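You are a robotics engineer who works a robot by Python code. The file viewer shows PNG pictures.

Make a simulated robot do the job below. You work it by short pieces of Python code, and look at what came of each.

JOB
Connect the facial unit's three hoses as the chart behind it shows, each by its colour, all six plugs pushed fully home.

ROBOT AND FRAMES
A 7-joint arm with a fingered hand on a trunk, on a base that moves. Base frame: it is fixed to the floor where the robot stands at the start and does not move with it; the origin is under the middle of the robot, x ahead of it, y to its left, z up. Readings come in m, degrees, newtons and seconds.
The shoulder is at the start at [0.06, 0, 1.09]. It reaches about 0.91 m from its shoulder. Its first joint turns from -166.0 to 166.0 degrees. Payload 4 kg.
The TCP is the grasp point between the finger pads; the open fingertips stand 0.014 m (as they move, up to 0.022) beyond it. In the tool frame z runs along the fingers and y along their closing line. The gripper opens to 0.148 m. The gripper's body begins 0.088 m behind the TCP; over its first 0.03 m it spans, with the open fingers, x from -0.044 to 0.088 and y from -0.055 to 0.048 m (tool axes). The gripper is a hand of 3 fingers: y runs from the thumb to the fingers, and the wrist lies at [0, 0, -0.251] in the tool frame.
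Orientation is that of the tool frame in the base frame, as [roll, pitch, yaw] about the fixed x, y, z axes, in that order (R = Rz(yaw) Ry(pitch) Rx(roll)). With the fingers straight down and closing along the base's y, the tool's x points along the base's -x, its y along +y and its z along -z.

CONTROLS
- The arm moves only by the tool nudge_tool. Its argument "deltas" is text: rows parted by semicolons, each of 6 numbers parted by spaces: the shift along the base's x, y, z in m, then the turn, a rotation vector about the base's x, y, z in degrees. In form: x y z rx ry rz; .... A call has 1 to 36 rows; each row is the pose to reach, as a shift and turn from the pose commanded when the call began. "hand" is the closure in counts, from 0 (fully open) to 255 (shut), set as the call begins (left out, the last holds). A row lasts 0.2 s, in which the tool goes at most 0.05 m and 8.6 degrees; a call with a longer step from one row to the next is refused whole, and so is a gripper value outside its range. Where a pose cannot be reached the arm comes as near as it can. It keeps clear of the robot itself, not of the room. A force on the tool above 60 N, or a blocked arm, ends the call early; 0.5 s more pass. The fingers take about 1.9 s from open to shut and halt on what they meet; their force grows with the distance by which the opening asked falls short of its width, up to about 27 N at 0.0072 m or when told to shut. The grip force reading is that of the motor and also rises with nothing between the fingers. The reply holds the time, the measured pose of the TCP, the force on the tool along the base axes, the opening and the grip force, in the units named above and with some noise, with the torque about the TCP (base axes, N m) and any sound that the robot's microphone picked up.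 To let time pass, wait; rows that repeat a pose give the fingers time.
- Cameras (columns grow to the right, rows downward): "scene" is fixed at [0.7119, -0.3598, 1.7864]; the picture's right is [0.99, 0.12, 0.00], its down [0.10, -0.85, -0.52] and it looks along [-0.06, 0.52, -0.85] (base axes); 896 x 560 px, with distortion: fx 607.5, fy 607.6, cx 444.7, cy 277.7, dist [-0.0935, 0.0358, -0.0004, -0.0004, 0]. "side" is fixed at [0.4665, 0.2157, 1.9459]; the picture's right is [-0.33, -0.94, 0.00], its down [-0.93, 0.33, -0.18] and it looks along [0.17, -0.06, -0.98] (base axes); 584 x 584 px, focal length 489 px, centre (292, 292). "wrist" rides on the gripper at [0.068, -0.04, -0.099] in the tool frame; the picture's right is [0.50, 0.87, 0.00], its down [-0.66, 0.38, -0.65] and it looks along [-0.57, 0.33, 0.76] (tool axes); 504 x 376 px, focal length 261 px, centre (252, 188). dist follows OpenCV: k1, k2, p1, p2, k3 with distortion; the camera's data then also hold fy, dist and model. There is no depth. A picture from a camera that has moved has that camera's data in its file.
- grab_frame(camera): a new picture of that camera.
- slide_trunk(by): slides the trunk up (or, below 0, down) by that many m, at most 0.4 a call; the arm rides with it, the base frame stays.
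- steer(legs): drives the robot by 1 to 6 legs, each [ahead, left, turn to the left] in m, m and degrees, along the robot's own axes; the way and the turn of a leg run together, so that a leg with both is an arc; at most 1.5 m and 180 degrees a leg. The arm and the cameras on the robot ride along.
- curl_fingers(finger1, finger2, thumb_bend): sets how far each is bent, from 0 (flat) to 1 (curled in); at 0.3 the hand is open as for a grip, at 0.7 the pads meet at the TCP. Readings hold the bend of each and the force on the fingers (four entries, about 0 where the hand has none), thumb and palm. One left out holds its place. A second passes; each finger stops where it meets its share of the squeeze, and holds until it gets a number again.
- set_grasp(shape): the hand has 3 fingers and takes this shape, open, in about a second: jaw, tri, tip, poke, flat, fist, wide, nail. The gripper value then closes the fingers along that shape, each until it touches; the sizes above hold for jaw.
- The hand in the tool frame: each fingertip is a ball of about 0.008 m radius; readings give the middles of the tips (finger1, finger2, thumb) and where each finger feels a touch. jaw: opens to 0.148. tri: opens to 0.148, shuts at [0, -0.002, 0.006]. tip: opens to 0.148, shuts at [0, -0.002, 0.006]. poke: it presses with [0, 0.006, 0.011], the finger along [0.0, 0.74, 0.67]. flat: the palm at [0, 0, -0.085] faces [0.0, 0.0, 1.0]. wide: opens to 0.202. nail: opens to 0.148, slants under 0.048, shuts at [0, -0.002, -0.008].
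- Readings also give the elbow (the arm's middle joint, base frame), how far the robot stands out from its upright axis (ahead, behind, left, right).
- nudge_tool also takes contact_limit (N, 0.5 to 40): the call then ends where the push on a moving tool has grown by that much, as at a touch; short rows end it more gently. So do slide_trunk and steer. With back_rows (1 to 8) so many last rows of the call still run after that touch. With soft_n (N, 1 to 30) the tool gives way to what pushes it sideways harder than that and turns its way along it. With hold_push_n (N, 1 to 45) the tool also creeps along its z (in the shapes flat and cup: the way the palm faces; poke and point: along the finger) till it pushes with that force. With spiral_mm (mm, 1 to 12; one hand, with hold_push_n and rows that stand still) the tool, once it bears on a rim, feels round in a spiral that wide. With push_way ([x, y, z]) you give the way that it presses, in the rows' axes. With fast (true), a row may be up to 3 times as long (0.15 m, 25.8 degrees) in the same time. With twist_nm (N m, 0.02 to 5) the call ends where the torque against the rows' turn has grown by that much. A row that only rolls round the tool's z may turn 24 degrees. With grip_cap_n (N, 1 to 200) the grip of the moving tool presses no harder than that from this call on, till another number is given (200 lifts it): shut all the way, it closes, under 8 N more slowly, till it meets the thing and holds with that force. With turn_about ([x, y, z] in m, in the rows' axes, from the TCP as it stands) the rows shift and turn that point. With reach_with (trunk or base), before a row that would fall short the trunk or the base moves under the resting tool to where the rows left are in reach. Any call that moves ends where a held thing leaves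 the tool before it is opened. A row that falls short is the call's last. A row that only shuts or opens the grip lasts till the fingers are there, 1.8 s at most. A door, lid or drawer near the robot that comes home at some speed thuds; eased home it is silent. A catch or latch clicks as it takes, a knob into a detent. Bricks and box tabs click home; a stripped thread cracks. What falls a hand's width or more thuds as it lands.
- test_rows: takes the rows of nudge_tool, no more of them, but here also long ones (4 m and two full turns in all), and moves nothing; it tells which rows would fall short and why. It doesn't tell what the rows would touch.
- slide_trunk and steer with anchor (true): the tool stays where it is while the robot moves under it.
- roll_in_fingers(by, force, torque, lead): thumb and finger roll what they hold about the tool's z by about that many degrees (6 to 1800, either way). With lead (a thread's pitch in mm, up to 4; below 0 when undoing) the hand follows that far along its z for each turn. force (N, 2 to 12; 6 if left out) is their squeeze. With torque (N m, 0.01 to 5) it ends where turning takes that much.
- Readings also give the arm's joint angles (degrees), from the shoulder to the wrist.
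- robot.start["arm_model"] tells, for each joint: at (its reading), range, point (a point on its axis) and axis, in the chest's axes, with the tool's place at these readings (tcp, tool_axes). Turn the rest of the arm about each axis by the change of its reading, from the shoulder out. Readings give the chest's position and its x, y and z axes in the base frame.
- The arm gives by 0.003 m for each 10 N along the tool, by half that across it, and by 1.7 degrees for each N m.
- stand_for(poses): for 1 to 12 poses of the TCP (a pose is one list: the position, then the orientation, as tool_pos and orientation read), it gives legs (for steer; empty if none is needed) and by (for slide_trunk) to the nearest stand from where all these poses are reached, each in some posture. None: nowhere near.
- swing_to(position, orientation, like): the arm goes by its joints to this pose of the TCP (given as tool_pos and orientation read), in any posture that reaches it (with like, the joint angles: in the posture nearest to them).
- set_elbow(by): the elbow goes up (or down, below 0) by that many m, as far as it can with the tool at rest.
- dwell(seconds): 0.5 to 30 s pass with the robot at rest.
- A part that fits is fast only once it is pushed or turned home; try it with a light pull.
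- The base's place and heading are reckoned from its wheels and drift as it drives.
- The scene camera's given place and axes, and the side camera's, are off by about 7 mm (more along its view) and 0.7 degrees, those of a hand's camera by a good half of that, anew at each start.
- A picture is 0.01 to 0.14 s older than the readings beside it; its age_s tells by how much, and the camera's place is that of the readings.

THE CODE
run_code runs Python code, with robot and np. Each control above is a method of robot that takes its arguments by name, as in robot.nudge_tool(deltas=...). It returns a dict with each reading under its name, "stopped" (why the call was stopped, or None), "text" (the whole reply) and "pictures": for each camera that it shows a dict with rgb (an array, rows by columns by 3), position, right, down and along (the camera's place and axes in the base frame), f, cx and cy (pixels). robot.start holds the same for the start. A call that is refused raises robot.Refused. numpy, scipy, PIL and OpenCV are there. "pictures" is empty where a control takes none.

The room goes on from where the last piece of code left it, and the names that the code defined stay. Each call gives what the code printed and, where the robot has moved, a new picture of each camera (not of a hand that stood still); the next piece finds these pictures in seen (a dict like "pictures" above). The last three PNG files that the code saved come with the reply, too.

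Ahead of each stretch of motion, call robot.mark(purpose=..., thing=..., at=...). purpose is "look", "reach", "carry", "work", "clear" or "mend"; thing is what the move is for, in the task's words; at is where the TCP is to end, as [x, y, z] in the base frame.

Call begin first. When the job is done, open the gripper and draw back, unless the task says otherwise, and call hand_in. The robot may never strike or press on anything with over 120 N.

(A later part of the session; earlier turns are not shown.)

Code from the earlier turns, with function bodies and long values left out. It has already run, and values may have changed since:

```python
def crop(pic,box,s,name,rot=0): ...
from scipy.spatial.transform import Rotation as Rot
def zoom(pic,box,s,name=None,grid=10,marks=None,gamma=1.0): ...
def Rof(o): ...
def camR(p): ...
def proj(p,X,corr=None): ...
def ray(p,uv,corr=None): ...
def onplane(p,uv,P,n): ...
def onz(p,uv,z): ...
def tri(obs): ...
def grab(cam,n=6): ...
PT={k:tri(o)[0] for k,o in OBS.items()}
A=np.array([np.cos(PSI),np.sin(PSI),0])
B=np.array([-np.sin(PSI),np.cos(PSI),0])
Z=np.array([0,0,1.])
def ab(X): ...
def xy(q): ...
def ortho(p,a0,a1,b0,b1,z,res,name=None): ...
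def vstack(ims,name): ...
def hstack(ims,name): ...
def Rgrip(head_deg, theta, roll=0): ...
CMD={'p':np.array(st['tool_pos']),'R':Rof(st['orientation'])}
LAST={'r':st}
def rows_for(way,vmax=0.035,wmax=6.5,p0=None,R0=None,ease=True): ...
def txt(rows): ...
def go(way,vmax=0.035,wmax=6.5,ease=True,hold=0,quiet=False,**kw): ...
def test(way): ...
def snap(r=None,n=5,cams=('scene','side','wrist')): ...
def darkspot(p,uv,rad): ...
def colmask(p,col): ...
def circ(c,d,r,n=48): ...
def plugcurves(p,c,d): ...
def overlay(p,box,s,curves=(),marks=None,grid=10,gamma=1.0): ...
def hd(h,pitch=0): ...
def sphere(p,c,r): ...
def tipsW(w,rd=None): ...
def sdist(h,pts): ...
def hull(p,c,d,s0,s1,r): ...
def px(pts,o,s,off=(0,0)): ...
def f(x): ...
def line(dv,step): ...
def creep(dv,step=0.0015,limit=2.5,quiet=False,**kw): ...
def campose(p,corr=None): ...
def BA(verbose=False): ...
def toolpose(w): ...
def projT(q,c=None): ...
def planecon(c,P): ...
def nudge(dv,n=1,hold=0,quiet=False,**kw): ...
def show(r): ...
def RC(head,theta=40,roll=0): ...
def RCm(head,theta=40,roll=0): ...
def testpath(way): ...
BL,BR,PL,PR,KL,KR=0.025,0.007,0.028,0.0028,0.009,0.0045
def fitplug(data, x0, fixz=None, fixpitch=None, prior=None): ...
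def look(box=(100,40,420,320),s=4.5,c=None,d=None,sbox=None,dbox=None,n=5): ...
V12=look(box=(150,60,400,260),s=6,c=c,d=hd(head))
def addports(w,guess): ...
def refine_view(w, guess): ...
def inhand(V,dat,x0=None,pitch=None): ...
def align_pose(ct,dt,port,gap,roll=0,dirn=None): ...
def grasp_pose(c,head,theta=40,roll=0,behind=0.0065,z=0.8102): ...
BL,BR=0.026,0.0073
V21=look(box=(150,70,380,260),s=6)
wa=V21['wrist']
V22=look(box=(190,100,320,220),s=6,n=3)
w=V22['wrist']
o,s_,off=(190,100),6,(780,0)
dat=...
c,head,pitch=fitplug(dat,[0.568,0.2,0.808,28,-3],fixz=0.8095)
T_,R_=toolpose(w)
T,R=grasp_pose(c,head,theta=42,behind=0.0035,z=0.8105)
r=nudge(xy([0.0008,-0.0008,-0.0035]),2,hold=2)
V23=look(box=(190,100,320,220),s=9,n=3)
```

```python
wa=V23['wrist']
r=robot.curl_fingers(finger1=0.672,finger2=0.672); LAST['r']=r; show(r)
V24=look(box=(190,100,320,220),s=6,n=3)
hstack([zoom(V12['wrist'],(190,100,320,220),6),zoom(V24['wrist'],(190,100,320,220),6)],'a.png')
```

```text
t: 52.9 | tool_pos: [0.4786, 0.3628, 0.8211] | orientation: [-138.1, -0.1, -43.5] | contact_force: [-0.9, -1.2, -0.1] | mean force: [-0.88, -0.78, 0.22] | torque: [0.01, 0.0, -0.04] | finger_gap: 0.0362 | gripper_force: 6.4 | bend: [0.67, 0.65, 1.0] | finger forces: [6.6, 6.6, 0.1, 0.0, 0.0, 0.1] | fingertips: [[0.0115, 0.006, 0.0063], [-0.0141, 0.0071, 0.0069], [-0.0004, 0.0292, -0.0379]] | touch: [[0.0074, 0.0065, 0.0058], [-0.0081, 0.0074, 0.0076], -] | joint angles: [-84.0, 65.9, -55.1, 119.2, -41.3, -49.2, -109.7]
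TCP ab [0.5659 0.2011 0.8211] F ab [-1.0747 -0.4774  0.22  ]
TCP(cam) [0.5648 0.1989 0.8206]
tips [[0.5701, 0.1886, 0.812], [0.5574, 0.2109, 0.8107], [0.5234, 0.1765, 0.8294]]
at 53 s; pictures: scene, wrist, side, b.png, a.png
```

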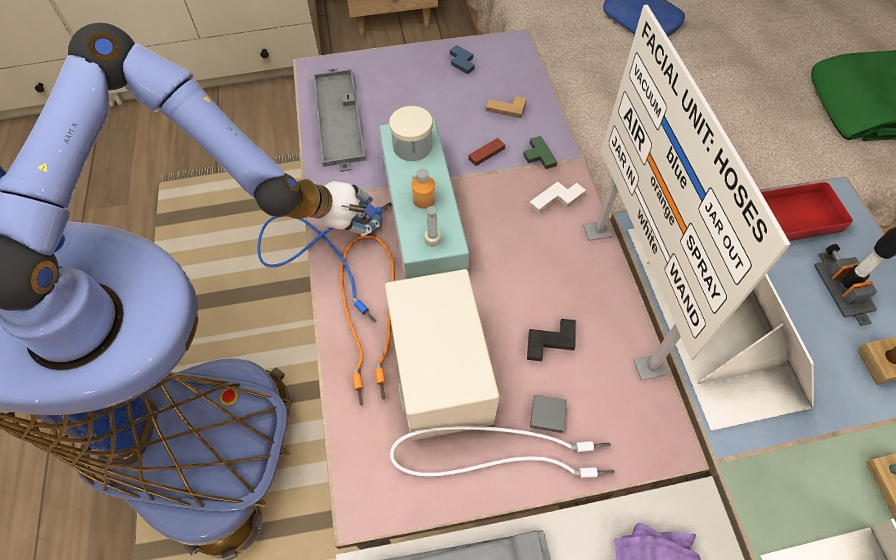

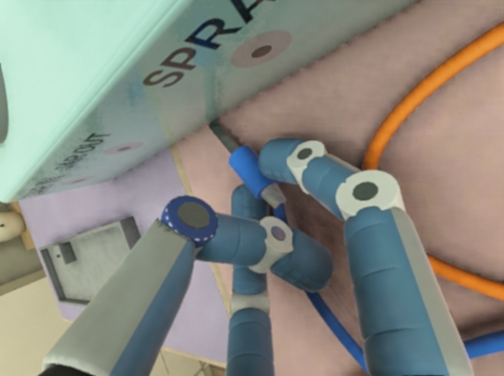

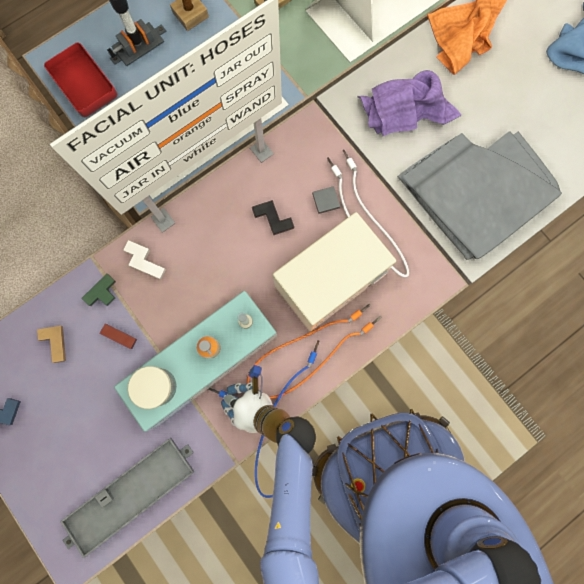

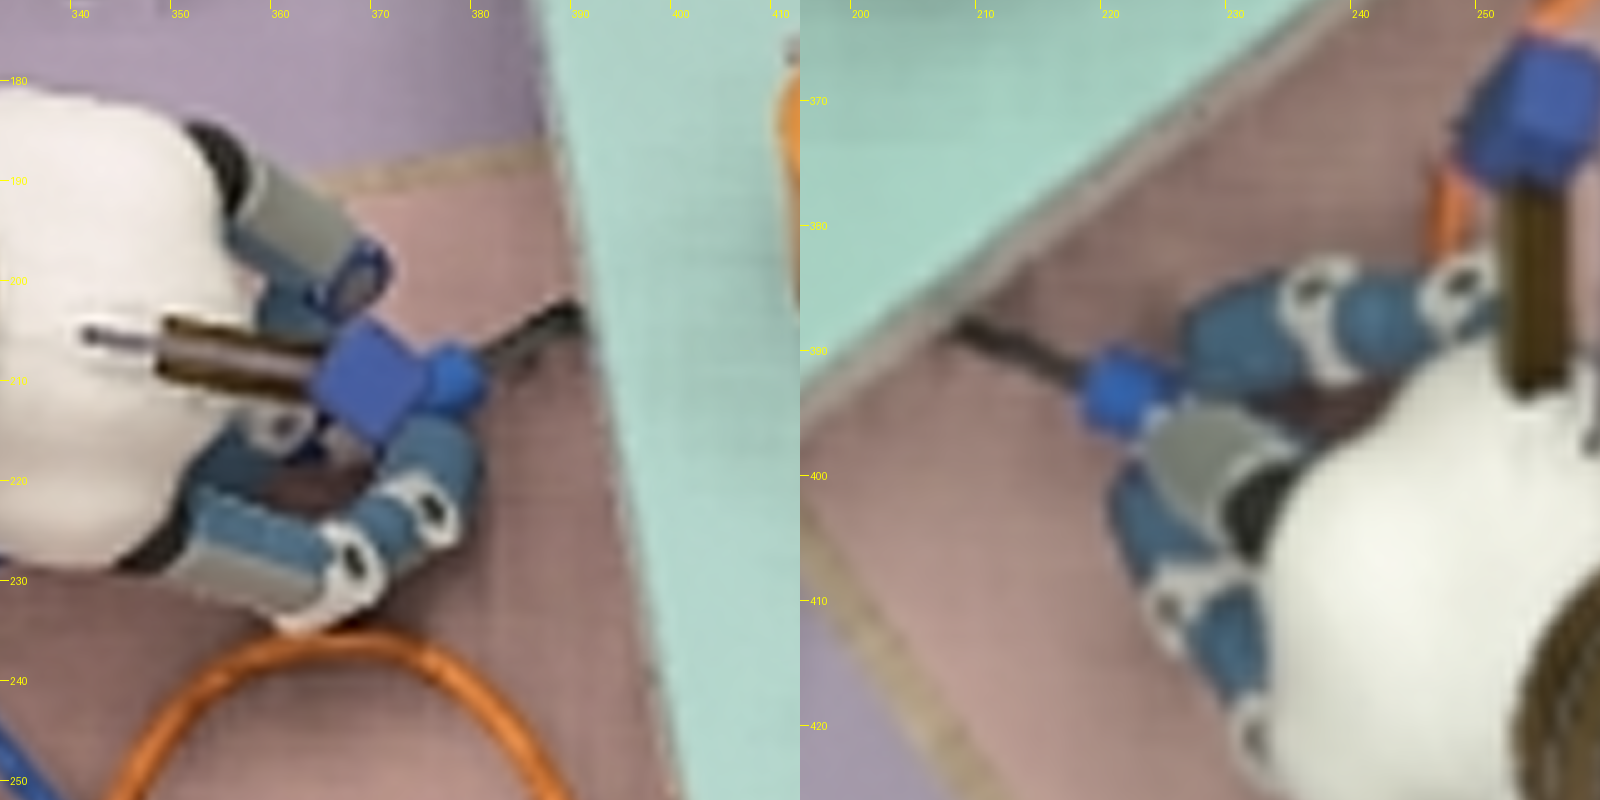

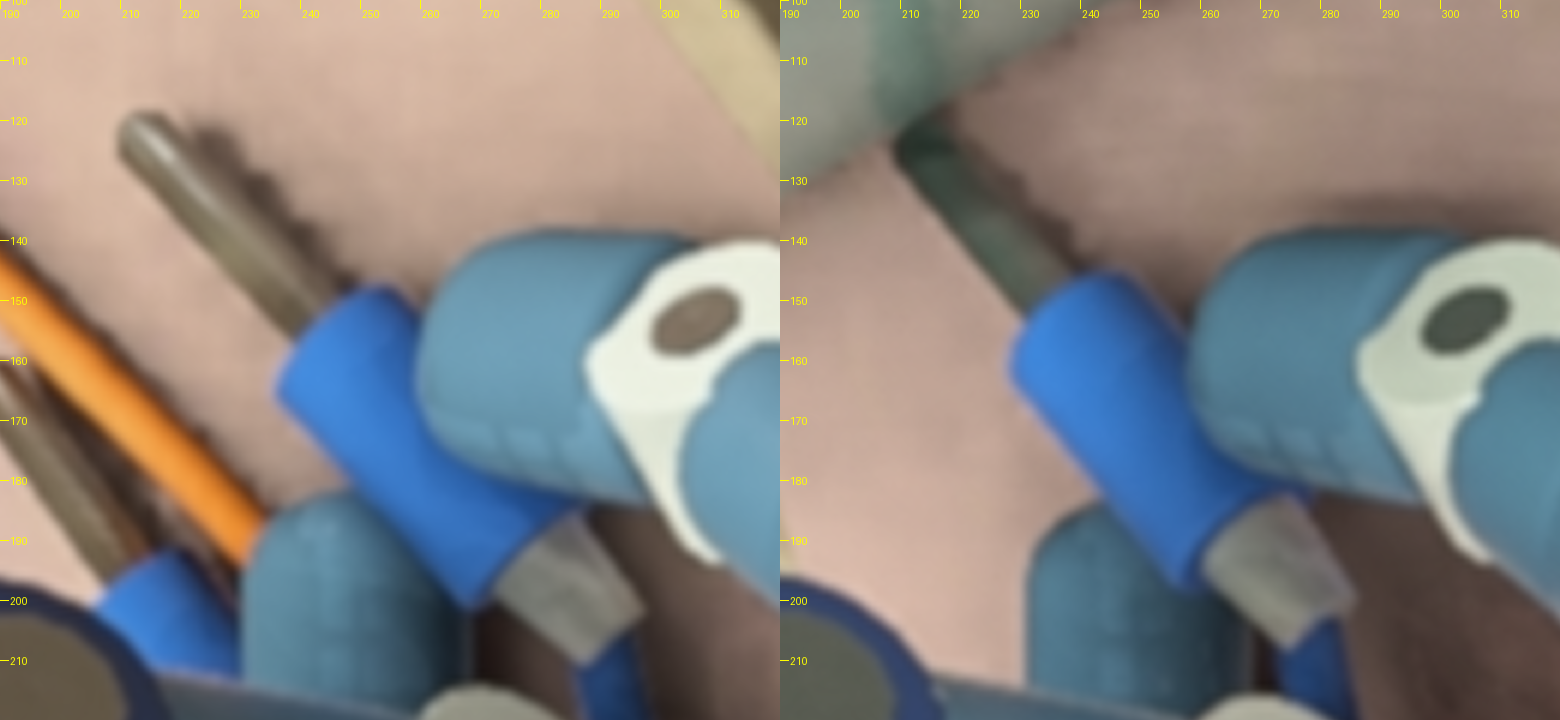

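```python
w=V24['wrist']; refine_view(w,[('SPRAY',7)]); o,s_,off=(190,100),6,(780,0)
dat=[(w,'b',px([(1012,378),(1095,485),(1180,585),(1015,345),(1050,298),(1110,270),(1145,288),(1195,345),(1310,495)],o,s_,off)),(w,'p',px([(897,160),(960,240),(1025,315),(965,158),(1078,272),(910,125)],o,s_,off)),(V24['scene'],'t',[(390.7,203)]),(V24['side'],'t',[(208.3,388)])]
ct,dt=inhand(V24,dat,x0=[0.569,0.2,0.81,31,-8])
th=np.degrees(np.arctan2(dt[2],-dt[1]))-3
dt2=np.array([0,-np.cos(np.radians(th)),np.sin(np.radians(th))])
T,R=align_pose(ct,dt2,PT['JOUT'],0.014); print(ab(T))
robot.mark(purpose='carry',thing='blue hose plug to JAR OUT',at=list(T))
p0=CMD['p'];R_0=CMD['R']
r=go([(p0+Z*0.014-A*0.005,R_0),(p0+Z*0.03-A*0.016+B*0.02,RC(19,44)),(T,R)],vmax=0.012,wmax=6)
V25=look(box=(170,80,320,220),s=9)
```

```text
view corr mm [-0.8529  0.8715  0.0479] [-0.03  0.08]
plug [ 0.5686  0.2044  0.8098 32.2097 -8.97  ] sd [0.0002 0.0004 0.0005 0.4975 0.6433] res [ 0.1  0.4 -0.1 -0.5 -0.4 -0.5 -0.2 -0.3 -0.8 -0.2  0.2 -0.1 -0.4  1.4  0.1 -0.3  0.7  0.8 -0.   1.  -0.1 -0.6]
in tool: c [-0.0018  0.0025  0.0124] d [-0.0581 -0.6302  0.7742] theta 50.855737386420685 yaw -3.3325624505244873 pinch behind centre 0.007292675648002859
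[0.5421 0.2619 0.8508]
t: 55.3 | tool_pos: [0.4388, 0.4145, 0.8507] | orientation: [-132.1, -0.4, -72.4] | contact_force: [0.2, -0.2, -0.3] | torque: [0.0, 0.0, -0.01] | finger_gap: 0.0362 | gripper_force: 6.2 | bend: [0.67, 0.65, 1.0] | finger forces: [6.5, 6.4, 0.0, 0.0, 0.0, 0.0] | fingertips: [[0.0115, 0.006, 0.0063], [-0.0141, 0.0071, 0.0069], [-0.0004, 0.0292, -0.0379]] | touch: [[0.0052, 0.007, 0.0063], [-0.0097, 0.0063, 0.0078], -] | joint angles: [-103.8, 63.7, -54.0, 114.6, -21.5, -10.4, -92.6]
TCP ab [0.5436 0.2624 0.8507] F ab [ 0.1302 -0.2511 -0.3   ]
TCP(cam) [0.5413 0.2616 0.8514]
tips [[0.542, 0.25, 0.8428], [0.5417, 0.2756, 0.8414], [0.4936, 0.2619, 0.8552]]
at 56 s; pictures: scene, wrist, side, a.png, b.png
```

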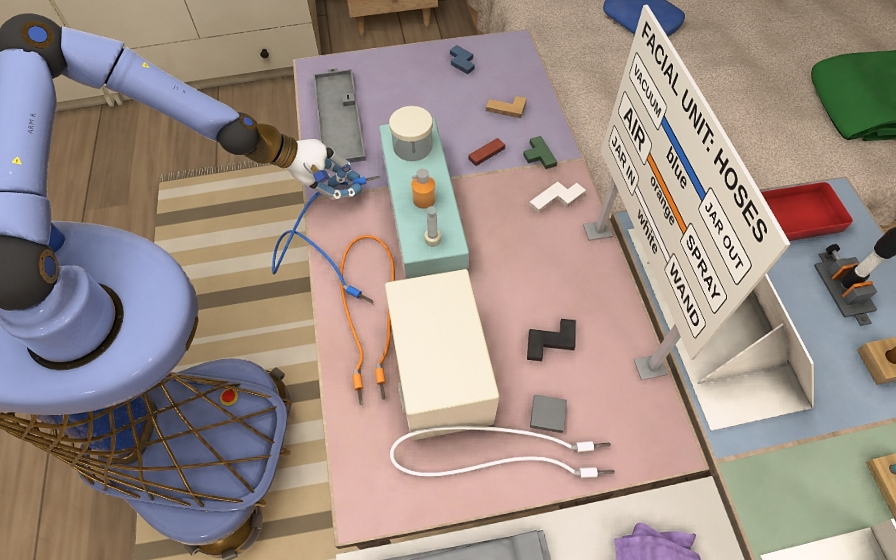

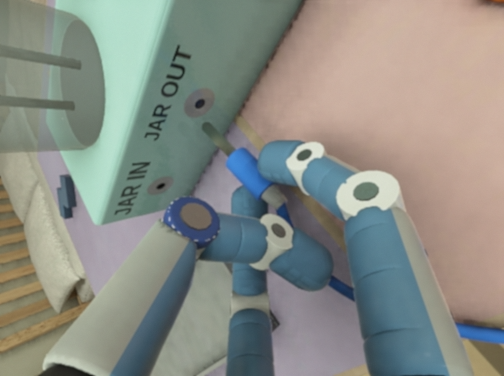

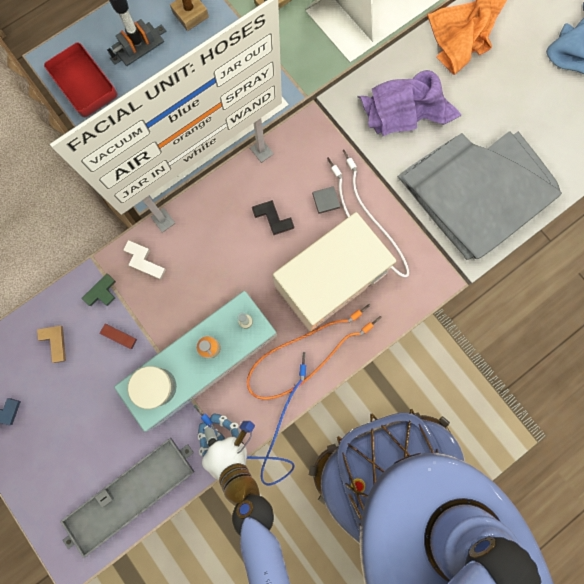

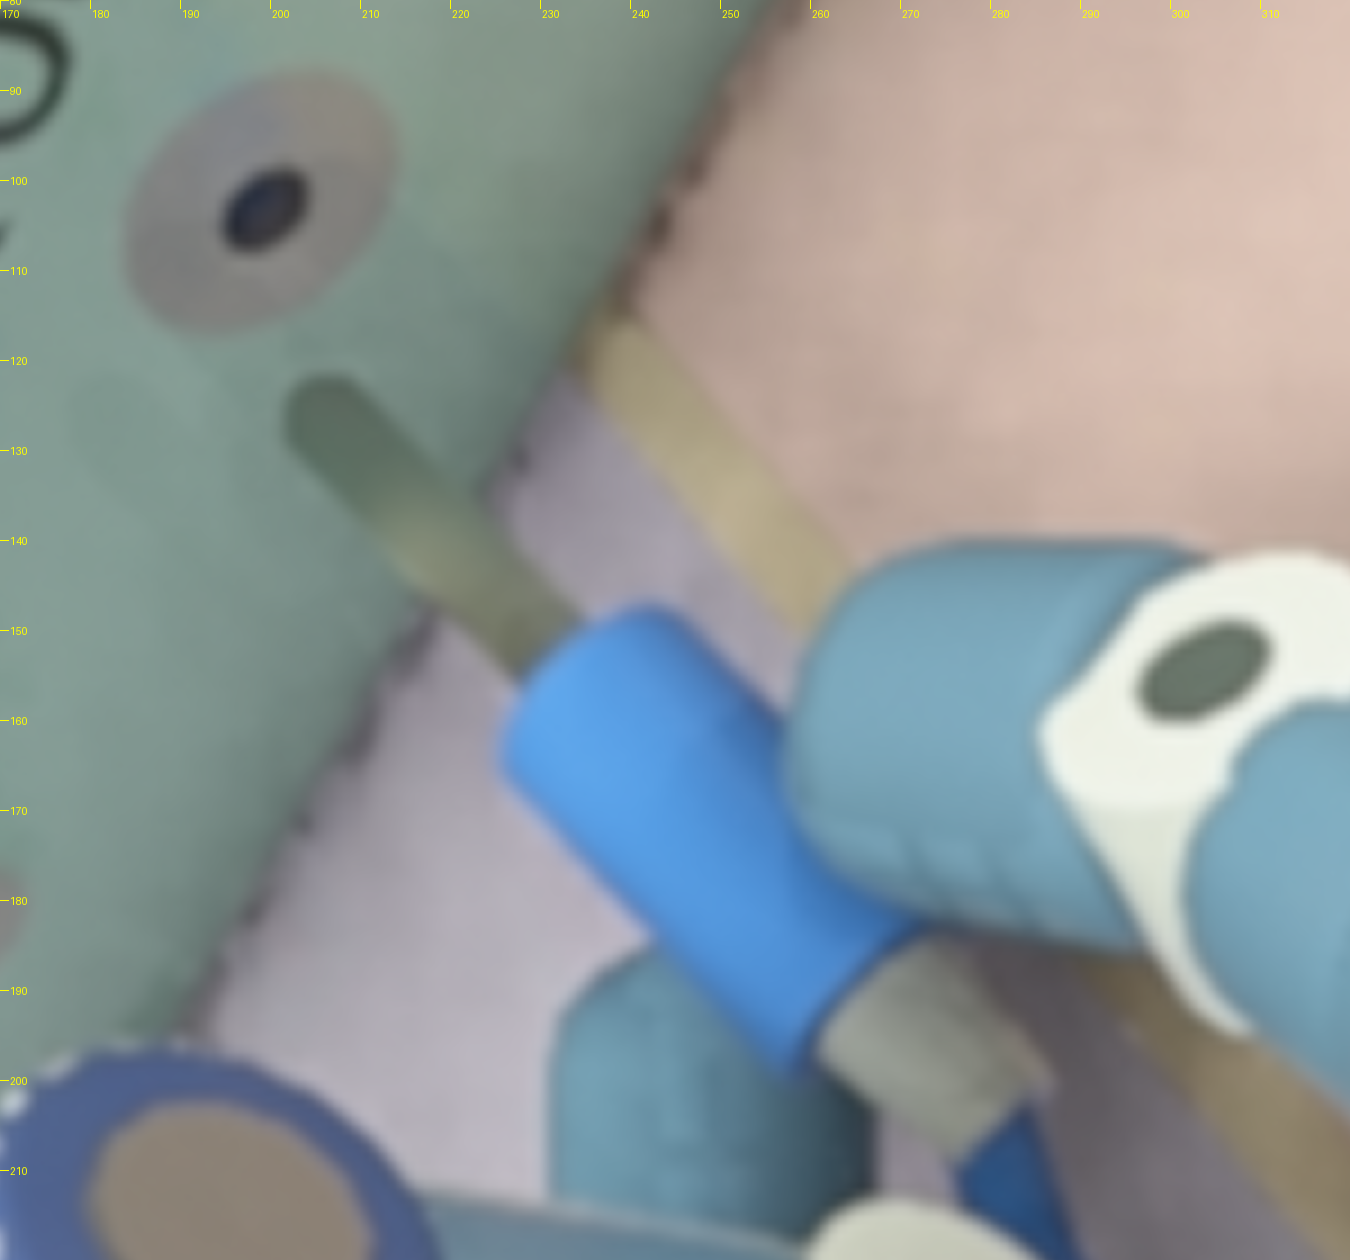

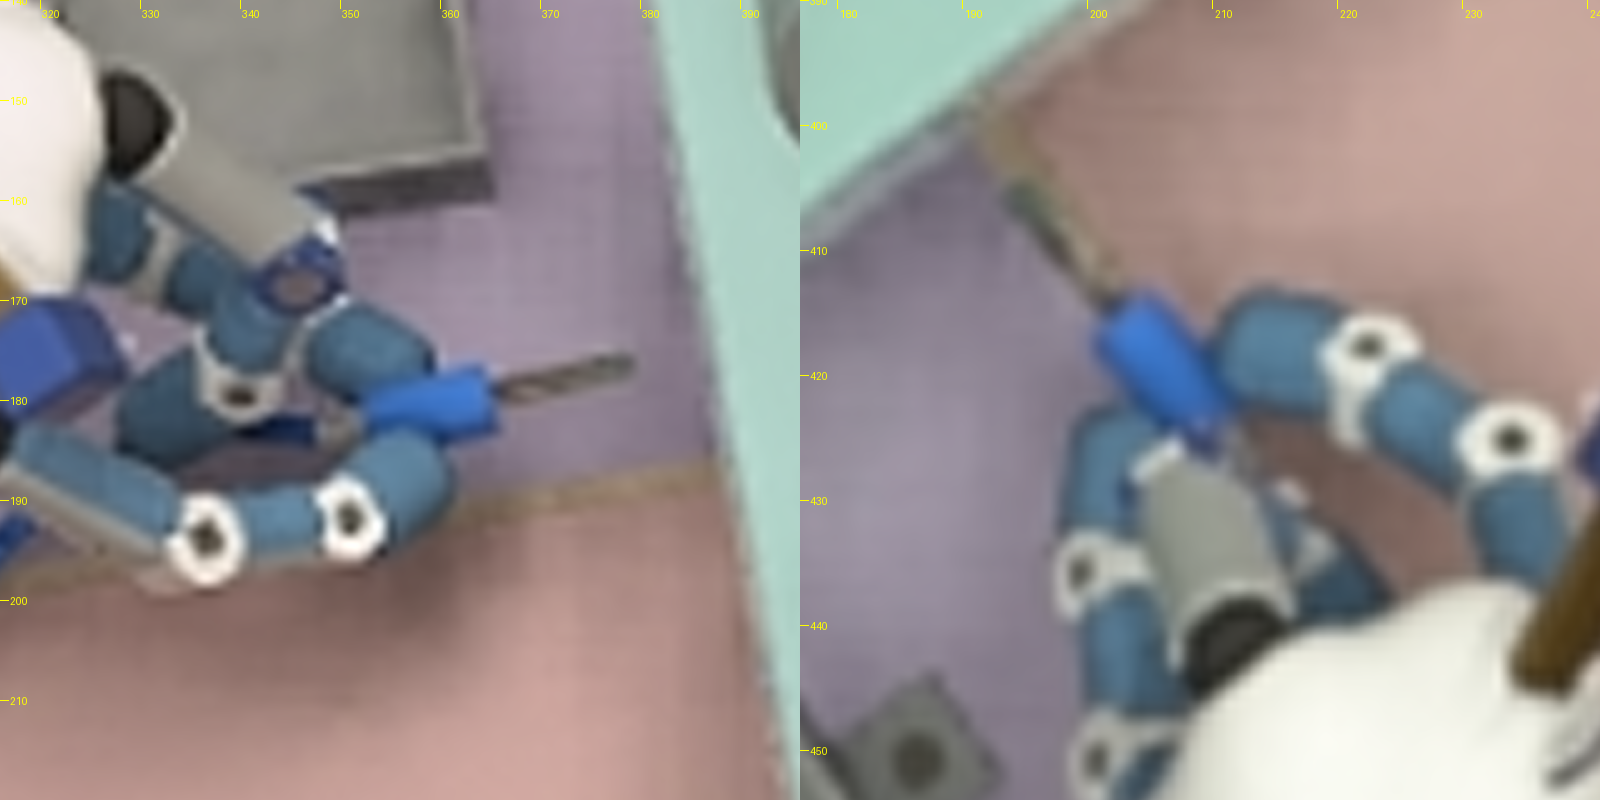

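```python
w=V25['wrist']; addports(w,[('JOUT',8),('JIN',6)]); BA()
o,s_=(170,80),9
dat=[(w,'b',px([(503,775),(640,930),(785,1080),(500,745),(550,660),(645,603),(690,622),(780,720),(925,928)],o,s_)),(w,'p',px([(290,450),(400,570),(515,680),(365,390),(480,510),(585,615),(298,390)],o,s_)),(V25['scene'],'t',[(379.5,176.1)]),(V25['side'],'t',[(194.2,404.4)]),(V25['side'],'c',[(206.2,418.8)])]
ct,dt=inhand(V25,dat,x0=[0.55,0.263,0.84,0,0])
def report(V,ct,dt,port):
    w=V['wrist']; T_,R_=toolpose(w); c=T_+R_@ct; d=R_@dt; tip=c+d*(BL/2+PL)
    print('tip - port (a,b,z) mm',ab(tip-PT[port])*1000,'dir',ab(d))
    return T_,R_,c,d
T_,R_,c,d=report(V25,ct,dt,'JOUT')
hstack([overlay(w,(170,80,320,220),6,plugcurves(w,c,d)+[proj(w,circ(PT['JOUT'],A,0.0035))]),overlay(V25['scene'],(340,155,395,200),12,plugcurves(V25['scene'],c,d),marks=[proj(V25['scene'],PT['JOUT'])])],'a.png')
```

```text
JOUT [ 0.0132 -1.5264]
JIN [ 0.1435 -1.0864]
scene [ 3.9908 -2.1983  3.0742] [-0.1922 -0.4443 -0.0748] sd [3.4281 2.7875 3.389 ]
side [ 0.133   3.6333 -0.316 ] [0.0359 0.1886 0.0013] sd [3.8852 3.3383 3.0449]
wrist [-0.0012 -2.2723  0.6048] [ 0.1094  0.1688 -0.1134] sd [0.3194 0.5617 0.6917]
VAC [ 0.5666 -0.0759  0.8408] [0.7 0.5 0.7] [ 0.   0.1  0.1  0.   0.   0.  -0.  -0.1  0.   0.  -0.  -0. ]
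AIR [ 0.567  -0.1508  0.8405] [0.8 0.7 0.7] [-0.1 -0.  -0.  -0.1 -0.1 -0.1  0.1  0.2 -0.  -0.   0.   0. ]
WAND [0.6047 0.0686 0.8407] [0.7 0.5 0.8] [-0.   0.1  0.  -0.1]
SPRAY [0.6047 0.1637 0.8404] [0.6 0.6 0.8] [ 0.  -0.  -0.   0.1 -0.  -0. ]
JOUT [0.6047 0.2635 0.8407] [0.7 0.6 0.8] [-0.   0.   0.1 -0.  -0.1 -0.   0.   0. ]
JIN [0.6047 0.3384 0.8408] [0.7 1.  0.8] [ 0.1 -0.   0.  -0.   0.   0.  -0.  -0. ]
plug [0.5495 0.266  0.8411 3.285  3.2342] sd [0.0003 0.0003 0.0004 0.5019 0.7586] res [-0.2  0.3  0.4 -1.2 -1.2 -0.8  0.2 -0.3 -3.1  0.6  0.8 -0.2  0.4  0.4  0.6 -0.1  0.3  0.1 -0.5  0.5 -0.7  0.6  1.3 -0.5 -0.5]
in tool: c [-0.004   0.002   0.0133] d [-0.055 -0.711  0.701] theta 44.5937807574815 yaw -3.1511510611877562 pinch behind centre 0.007789257823899778
tip - port (a,b,z) mm [-14.3322   4.8025   2.6713] dir [0.9968 0.0572 0.0564]
at 56 s; pictures: a.png
```

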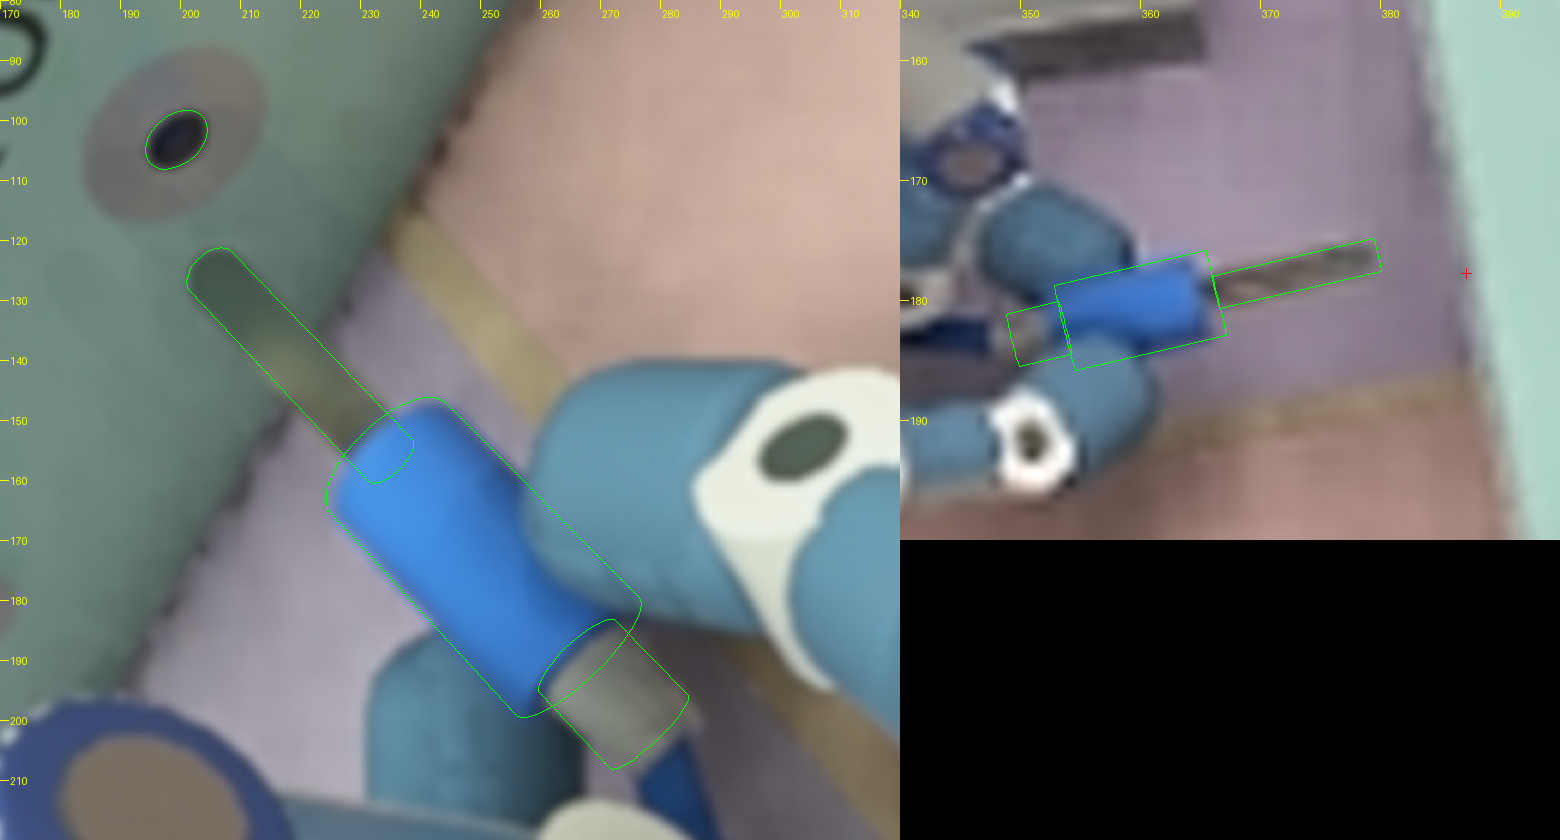

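```python
BL,BR=0.0255,0.0071
dat[0]=(w,'b',px([(503,775),(640,930),(785,1080),(500,745),(550,660),(645,603),(690,622),(780,720)],o,s_))
ct,dt=inhand(V25,dat,x0=[0.55,0.263,0.84,0,0]); report(V25,ct,dt,'JOUT')
def servo_target(V,ct,dt,port,gap,off=(0,0,0),turn=True):
    T_,R_=toolpose(V['wrist']); d=R_@dt; ax=np.cross(d,A)
    dR=Rot.from_rotvec(ax/np.linalg.norm(ax)*np.arcsin(np.linalg.norm(ax))).as_matrix() if turn else np.eye(3)
    Tn=PT[port]-A*gap+xy(off)-dR@R_@(ct+dt*(BL/2+PL))
    print('delta ab mm',ab(Tn-T_)*1000,'turn',np.degrees(ab(Rot.from_matrix(dR).as_rotvec())))
    return CMD['p']+Tn-T_,dR@CMD['R']
T,R=servo_target(V25,ct,dt,'JOUT',0.004,off=(0,0,-0.0007))
robot.mark(purpose='work',thing='blue hose plug into JAR OUT',at=list(T+A*0.032))
r=go([(T,R)],vmax=0.006,wmax=3)
w=grab('wrist',1); T_,R_=toolpose(w)
V26=look(box=(180,90,300,210),s=10,c=T_+R_@ct,d=R_@dt,n=3)
```

```text
plug [0.5482 0.2649 0.8425 3.0784 3.636 ] sd [0.0003 0.0003 0.0005 0.5043 0.767 ] res [ 0.1  0.5  0.1 -0.2 -0.1  0.   0.3 -0.2  0.5  0.7 -0.2  0.3  0.3  0.5 -0.2 -0.4  0.2  0.2  0.7 -0.   0.8  0.3  0.1 -0.5]
in tool: c [-0.0029  0.0018  0.0114] d [-0.0513 -0.716   0.6962] theta 44.193361753687945 yaw -2.9412236197317876 pinch behind centre 0.006558845198415571
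tip - port (a,b,z) mm [-15.8441   3.5751   4.3461] dir [0.9965 0.0536 0.0634]
delta ab mm [12.1453 -1.0131 -2.0145] turn [-0.      3.6377 -3.0742]
t: 57.2 | tool_pos: [0.4495, 0.4173, 0.8494] | orientation: [-135.6, -0.3, -75.6] | contact_force: [-0.3, 0.1, 1.1] | torque: [0.02, -0.01, 0.01] | finger_gap: 0.036 | gripper_force: 6.6 | bend: [0.67, 0.65, 1.0] | finger forces: [6.5, 6.4, 0.0, 0.0, 0.1, 0.1] | fingertips: [[0.0115, 0.006, 0.0063], [-0.0141, 0.0071, 0.0069], [0.0, 0.0284, -0.0371]] | touch: [[0.0061, 0.0068, 0.0062], [-0.0096, 0.0065, 0.0072], -] | joint angles: [-96.8, 59.0, -48.0, 109.9, -25.0, -3.3, -93.1]
TCP ab [0.5546 0.2619 0.8494] F ab [-0.2557  0.186   1.1   ]
TCP(cam) [0.5525 0.2612 0.8491]
tips [[0.5519, 0.2497, 0.8404], [0.553, 0.2752, 0.8391], [0.5063, 0.2639, 0.8558]]
at 57 s; pictures: scene, wrist, side, a.png, b.png
```

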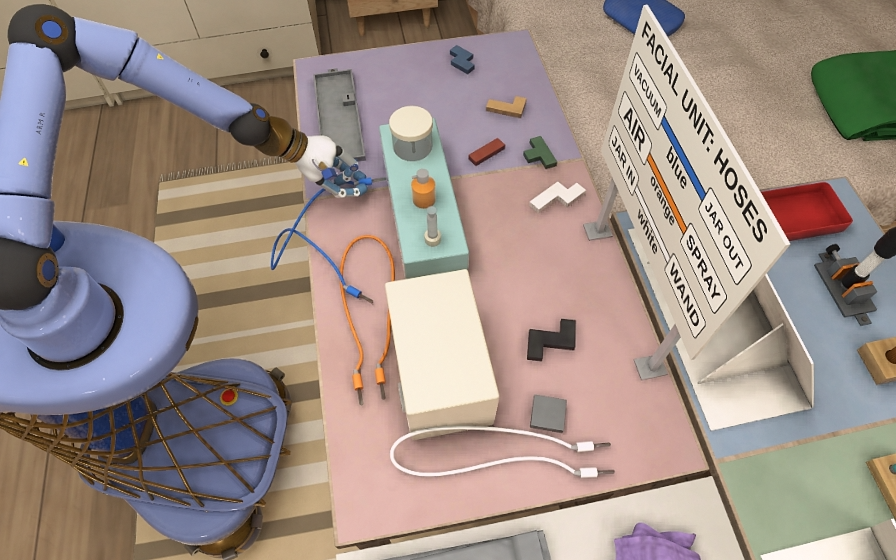

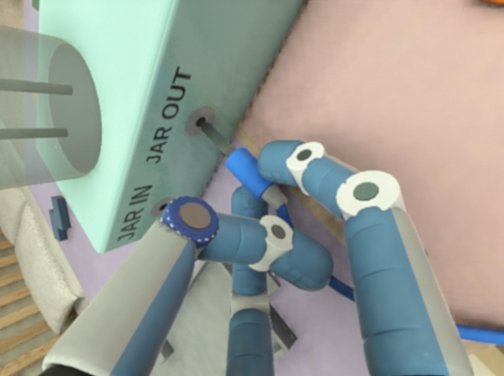

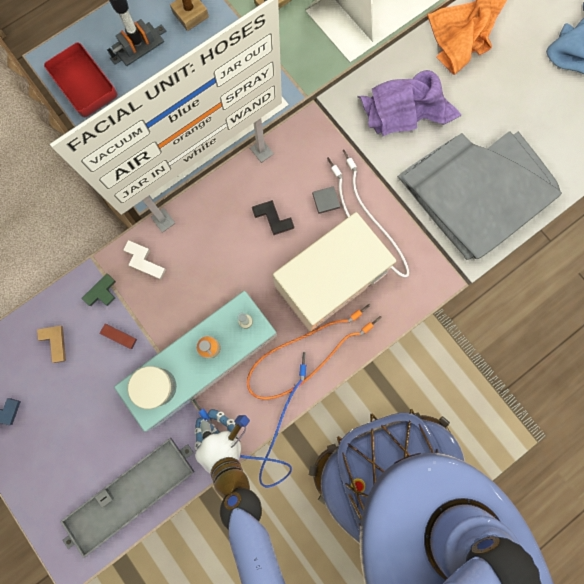

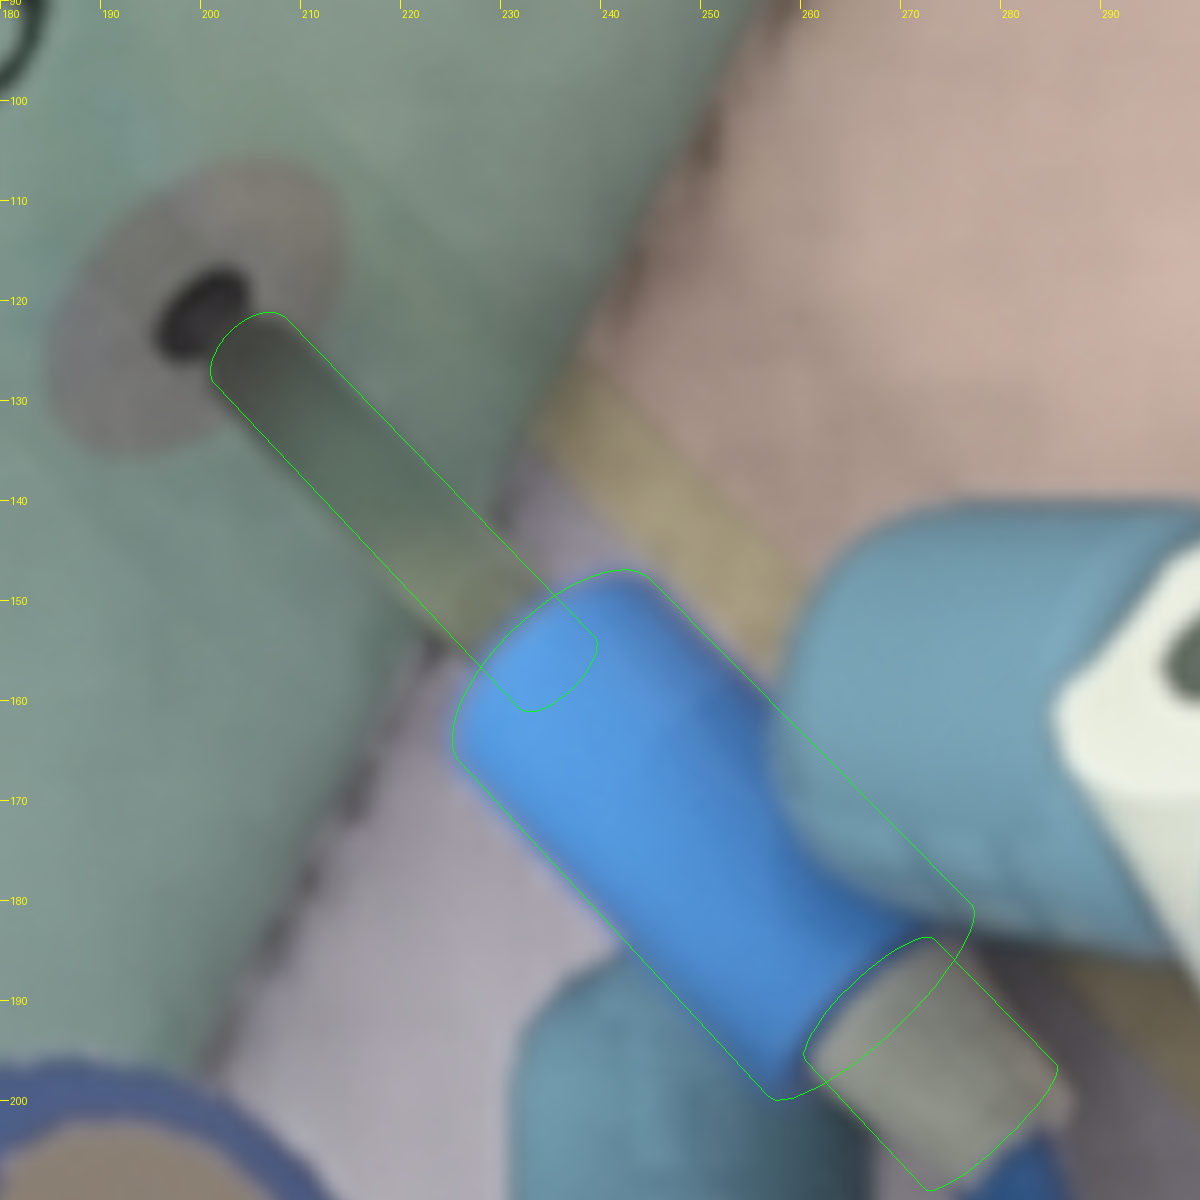

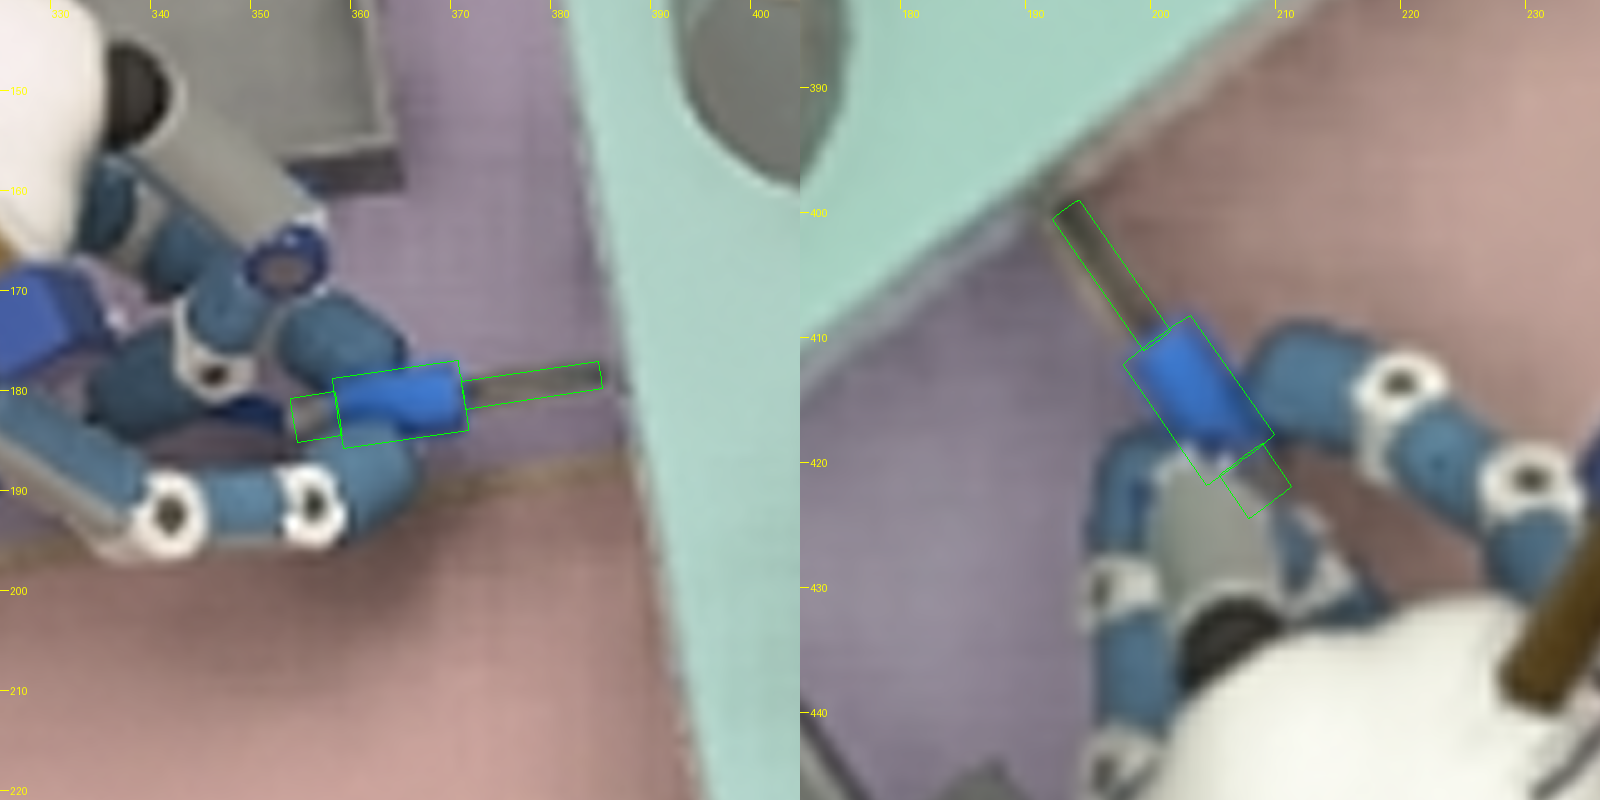

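```python
r=creep(A*0.016+Z*0.0003+B*0.0003,0.002,4.5)
w=grab('wrist',1); T_,R_=toolpose(w)
V27=look(box=(180,90,300,210),s=10,c=T_+R_@ct,d=R_@dt,n=3)
```

```text
t: 59.3 | tool_pos: [0.4635, 0.4219, 0.8489] | orientation: [-135.7, -0.3, -75.6] | contact_force: [-2.9, -1.1, 0.5] | torque: [-0.01, 0.03, 0.02] | finger_gap: 0.0359 | gripper_force: 6.9 | bend: [0.67, 0.65, 1.0] | finger forces: [6.9, 6.7, 0.0, 0.1, 0.0, 0.0] | fingertips: [[0.012, 0.0071, 0.0056], [-0.0138, 0.0076, 0.0072], [0.0003, 0.0293, -0.0382]] | touch: [[0.0069, 0.0072, 0.0054], [-0.0088, 0.0079, 0.0069], -] | joint angles: [-93.7, 58.9, -46.4, 107.3, -26.2, -2.4, -93.7]
TCP ab [0.5694 0.262  0.8489] F ab [-3.0969 -0.1716  0.5   ]
TCP(cam) [0.5688 0.2612 0.8493]
tips [[0.5669, 0.2493, 0.8404], [0.5691, 0.275, 0.8387], [0.5212, 0.2636, 0.8562]]
at 59 s; pictures: scene, wrist, side, a.png, b.png
```

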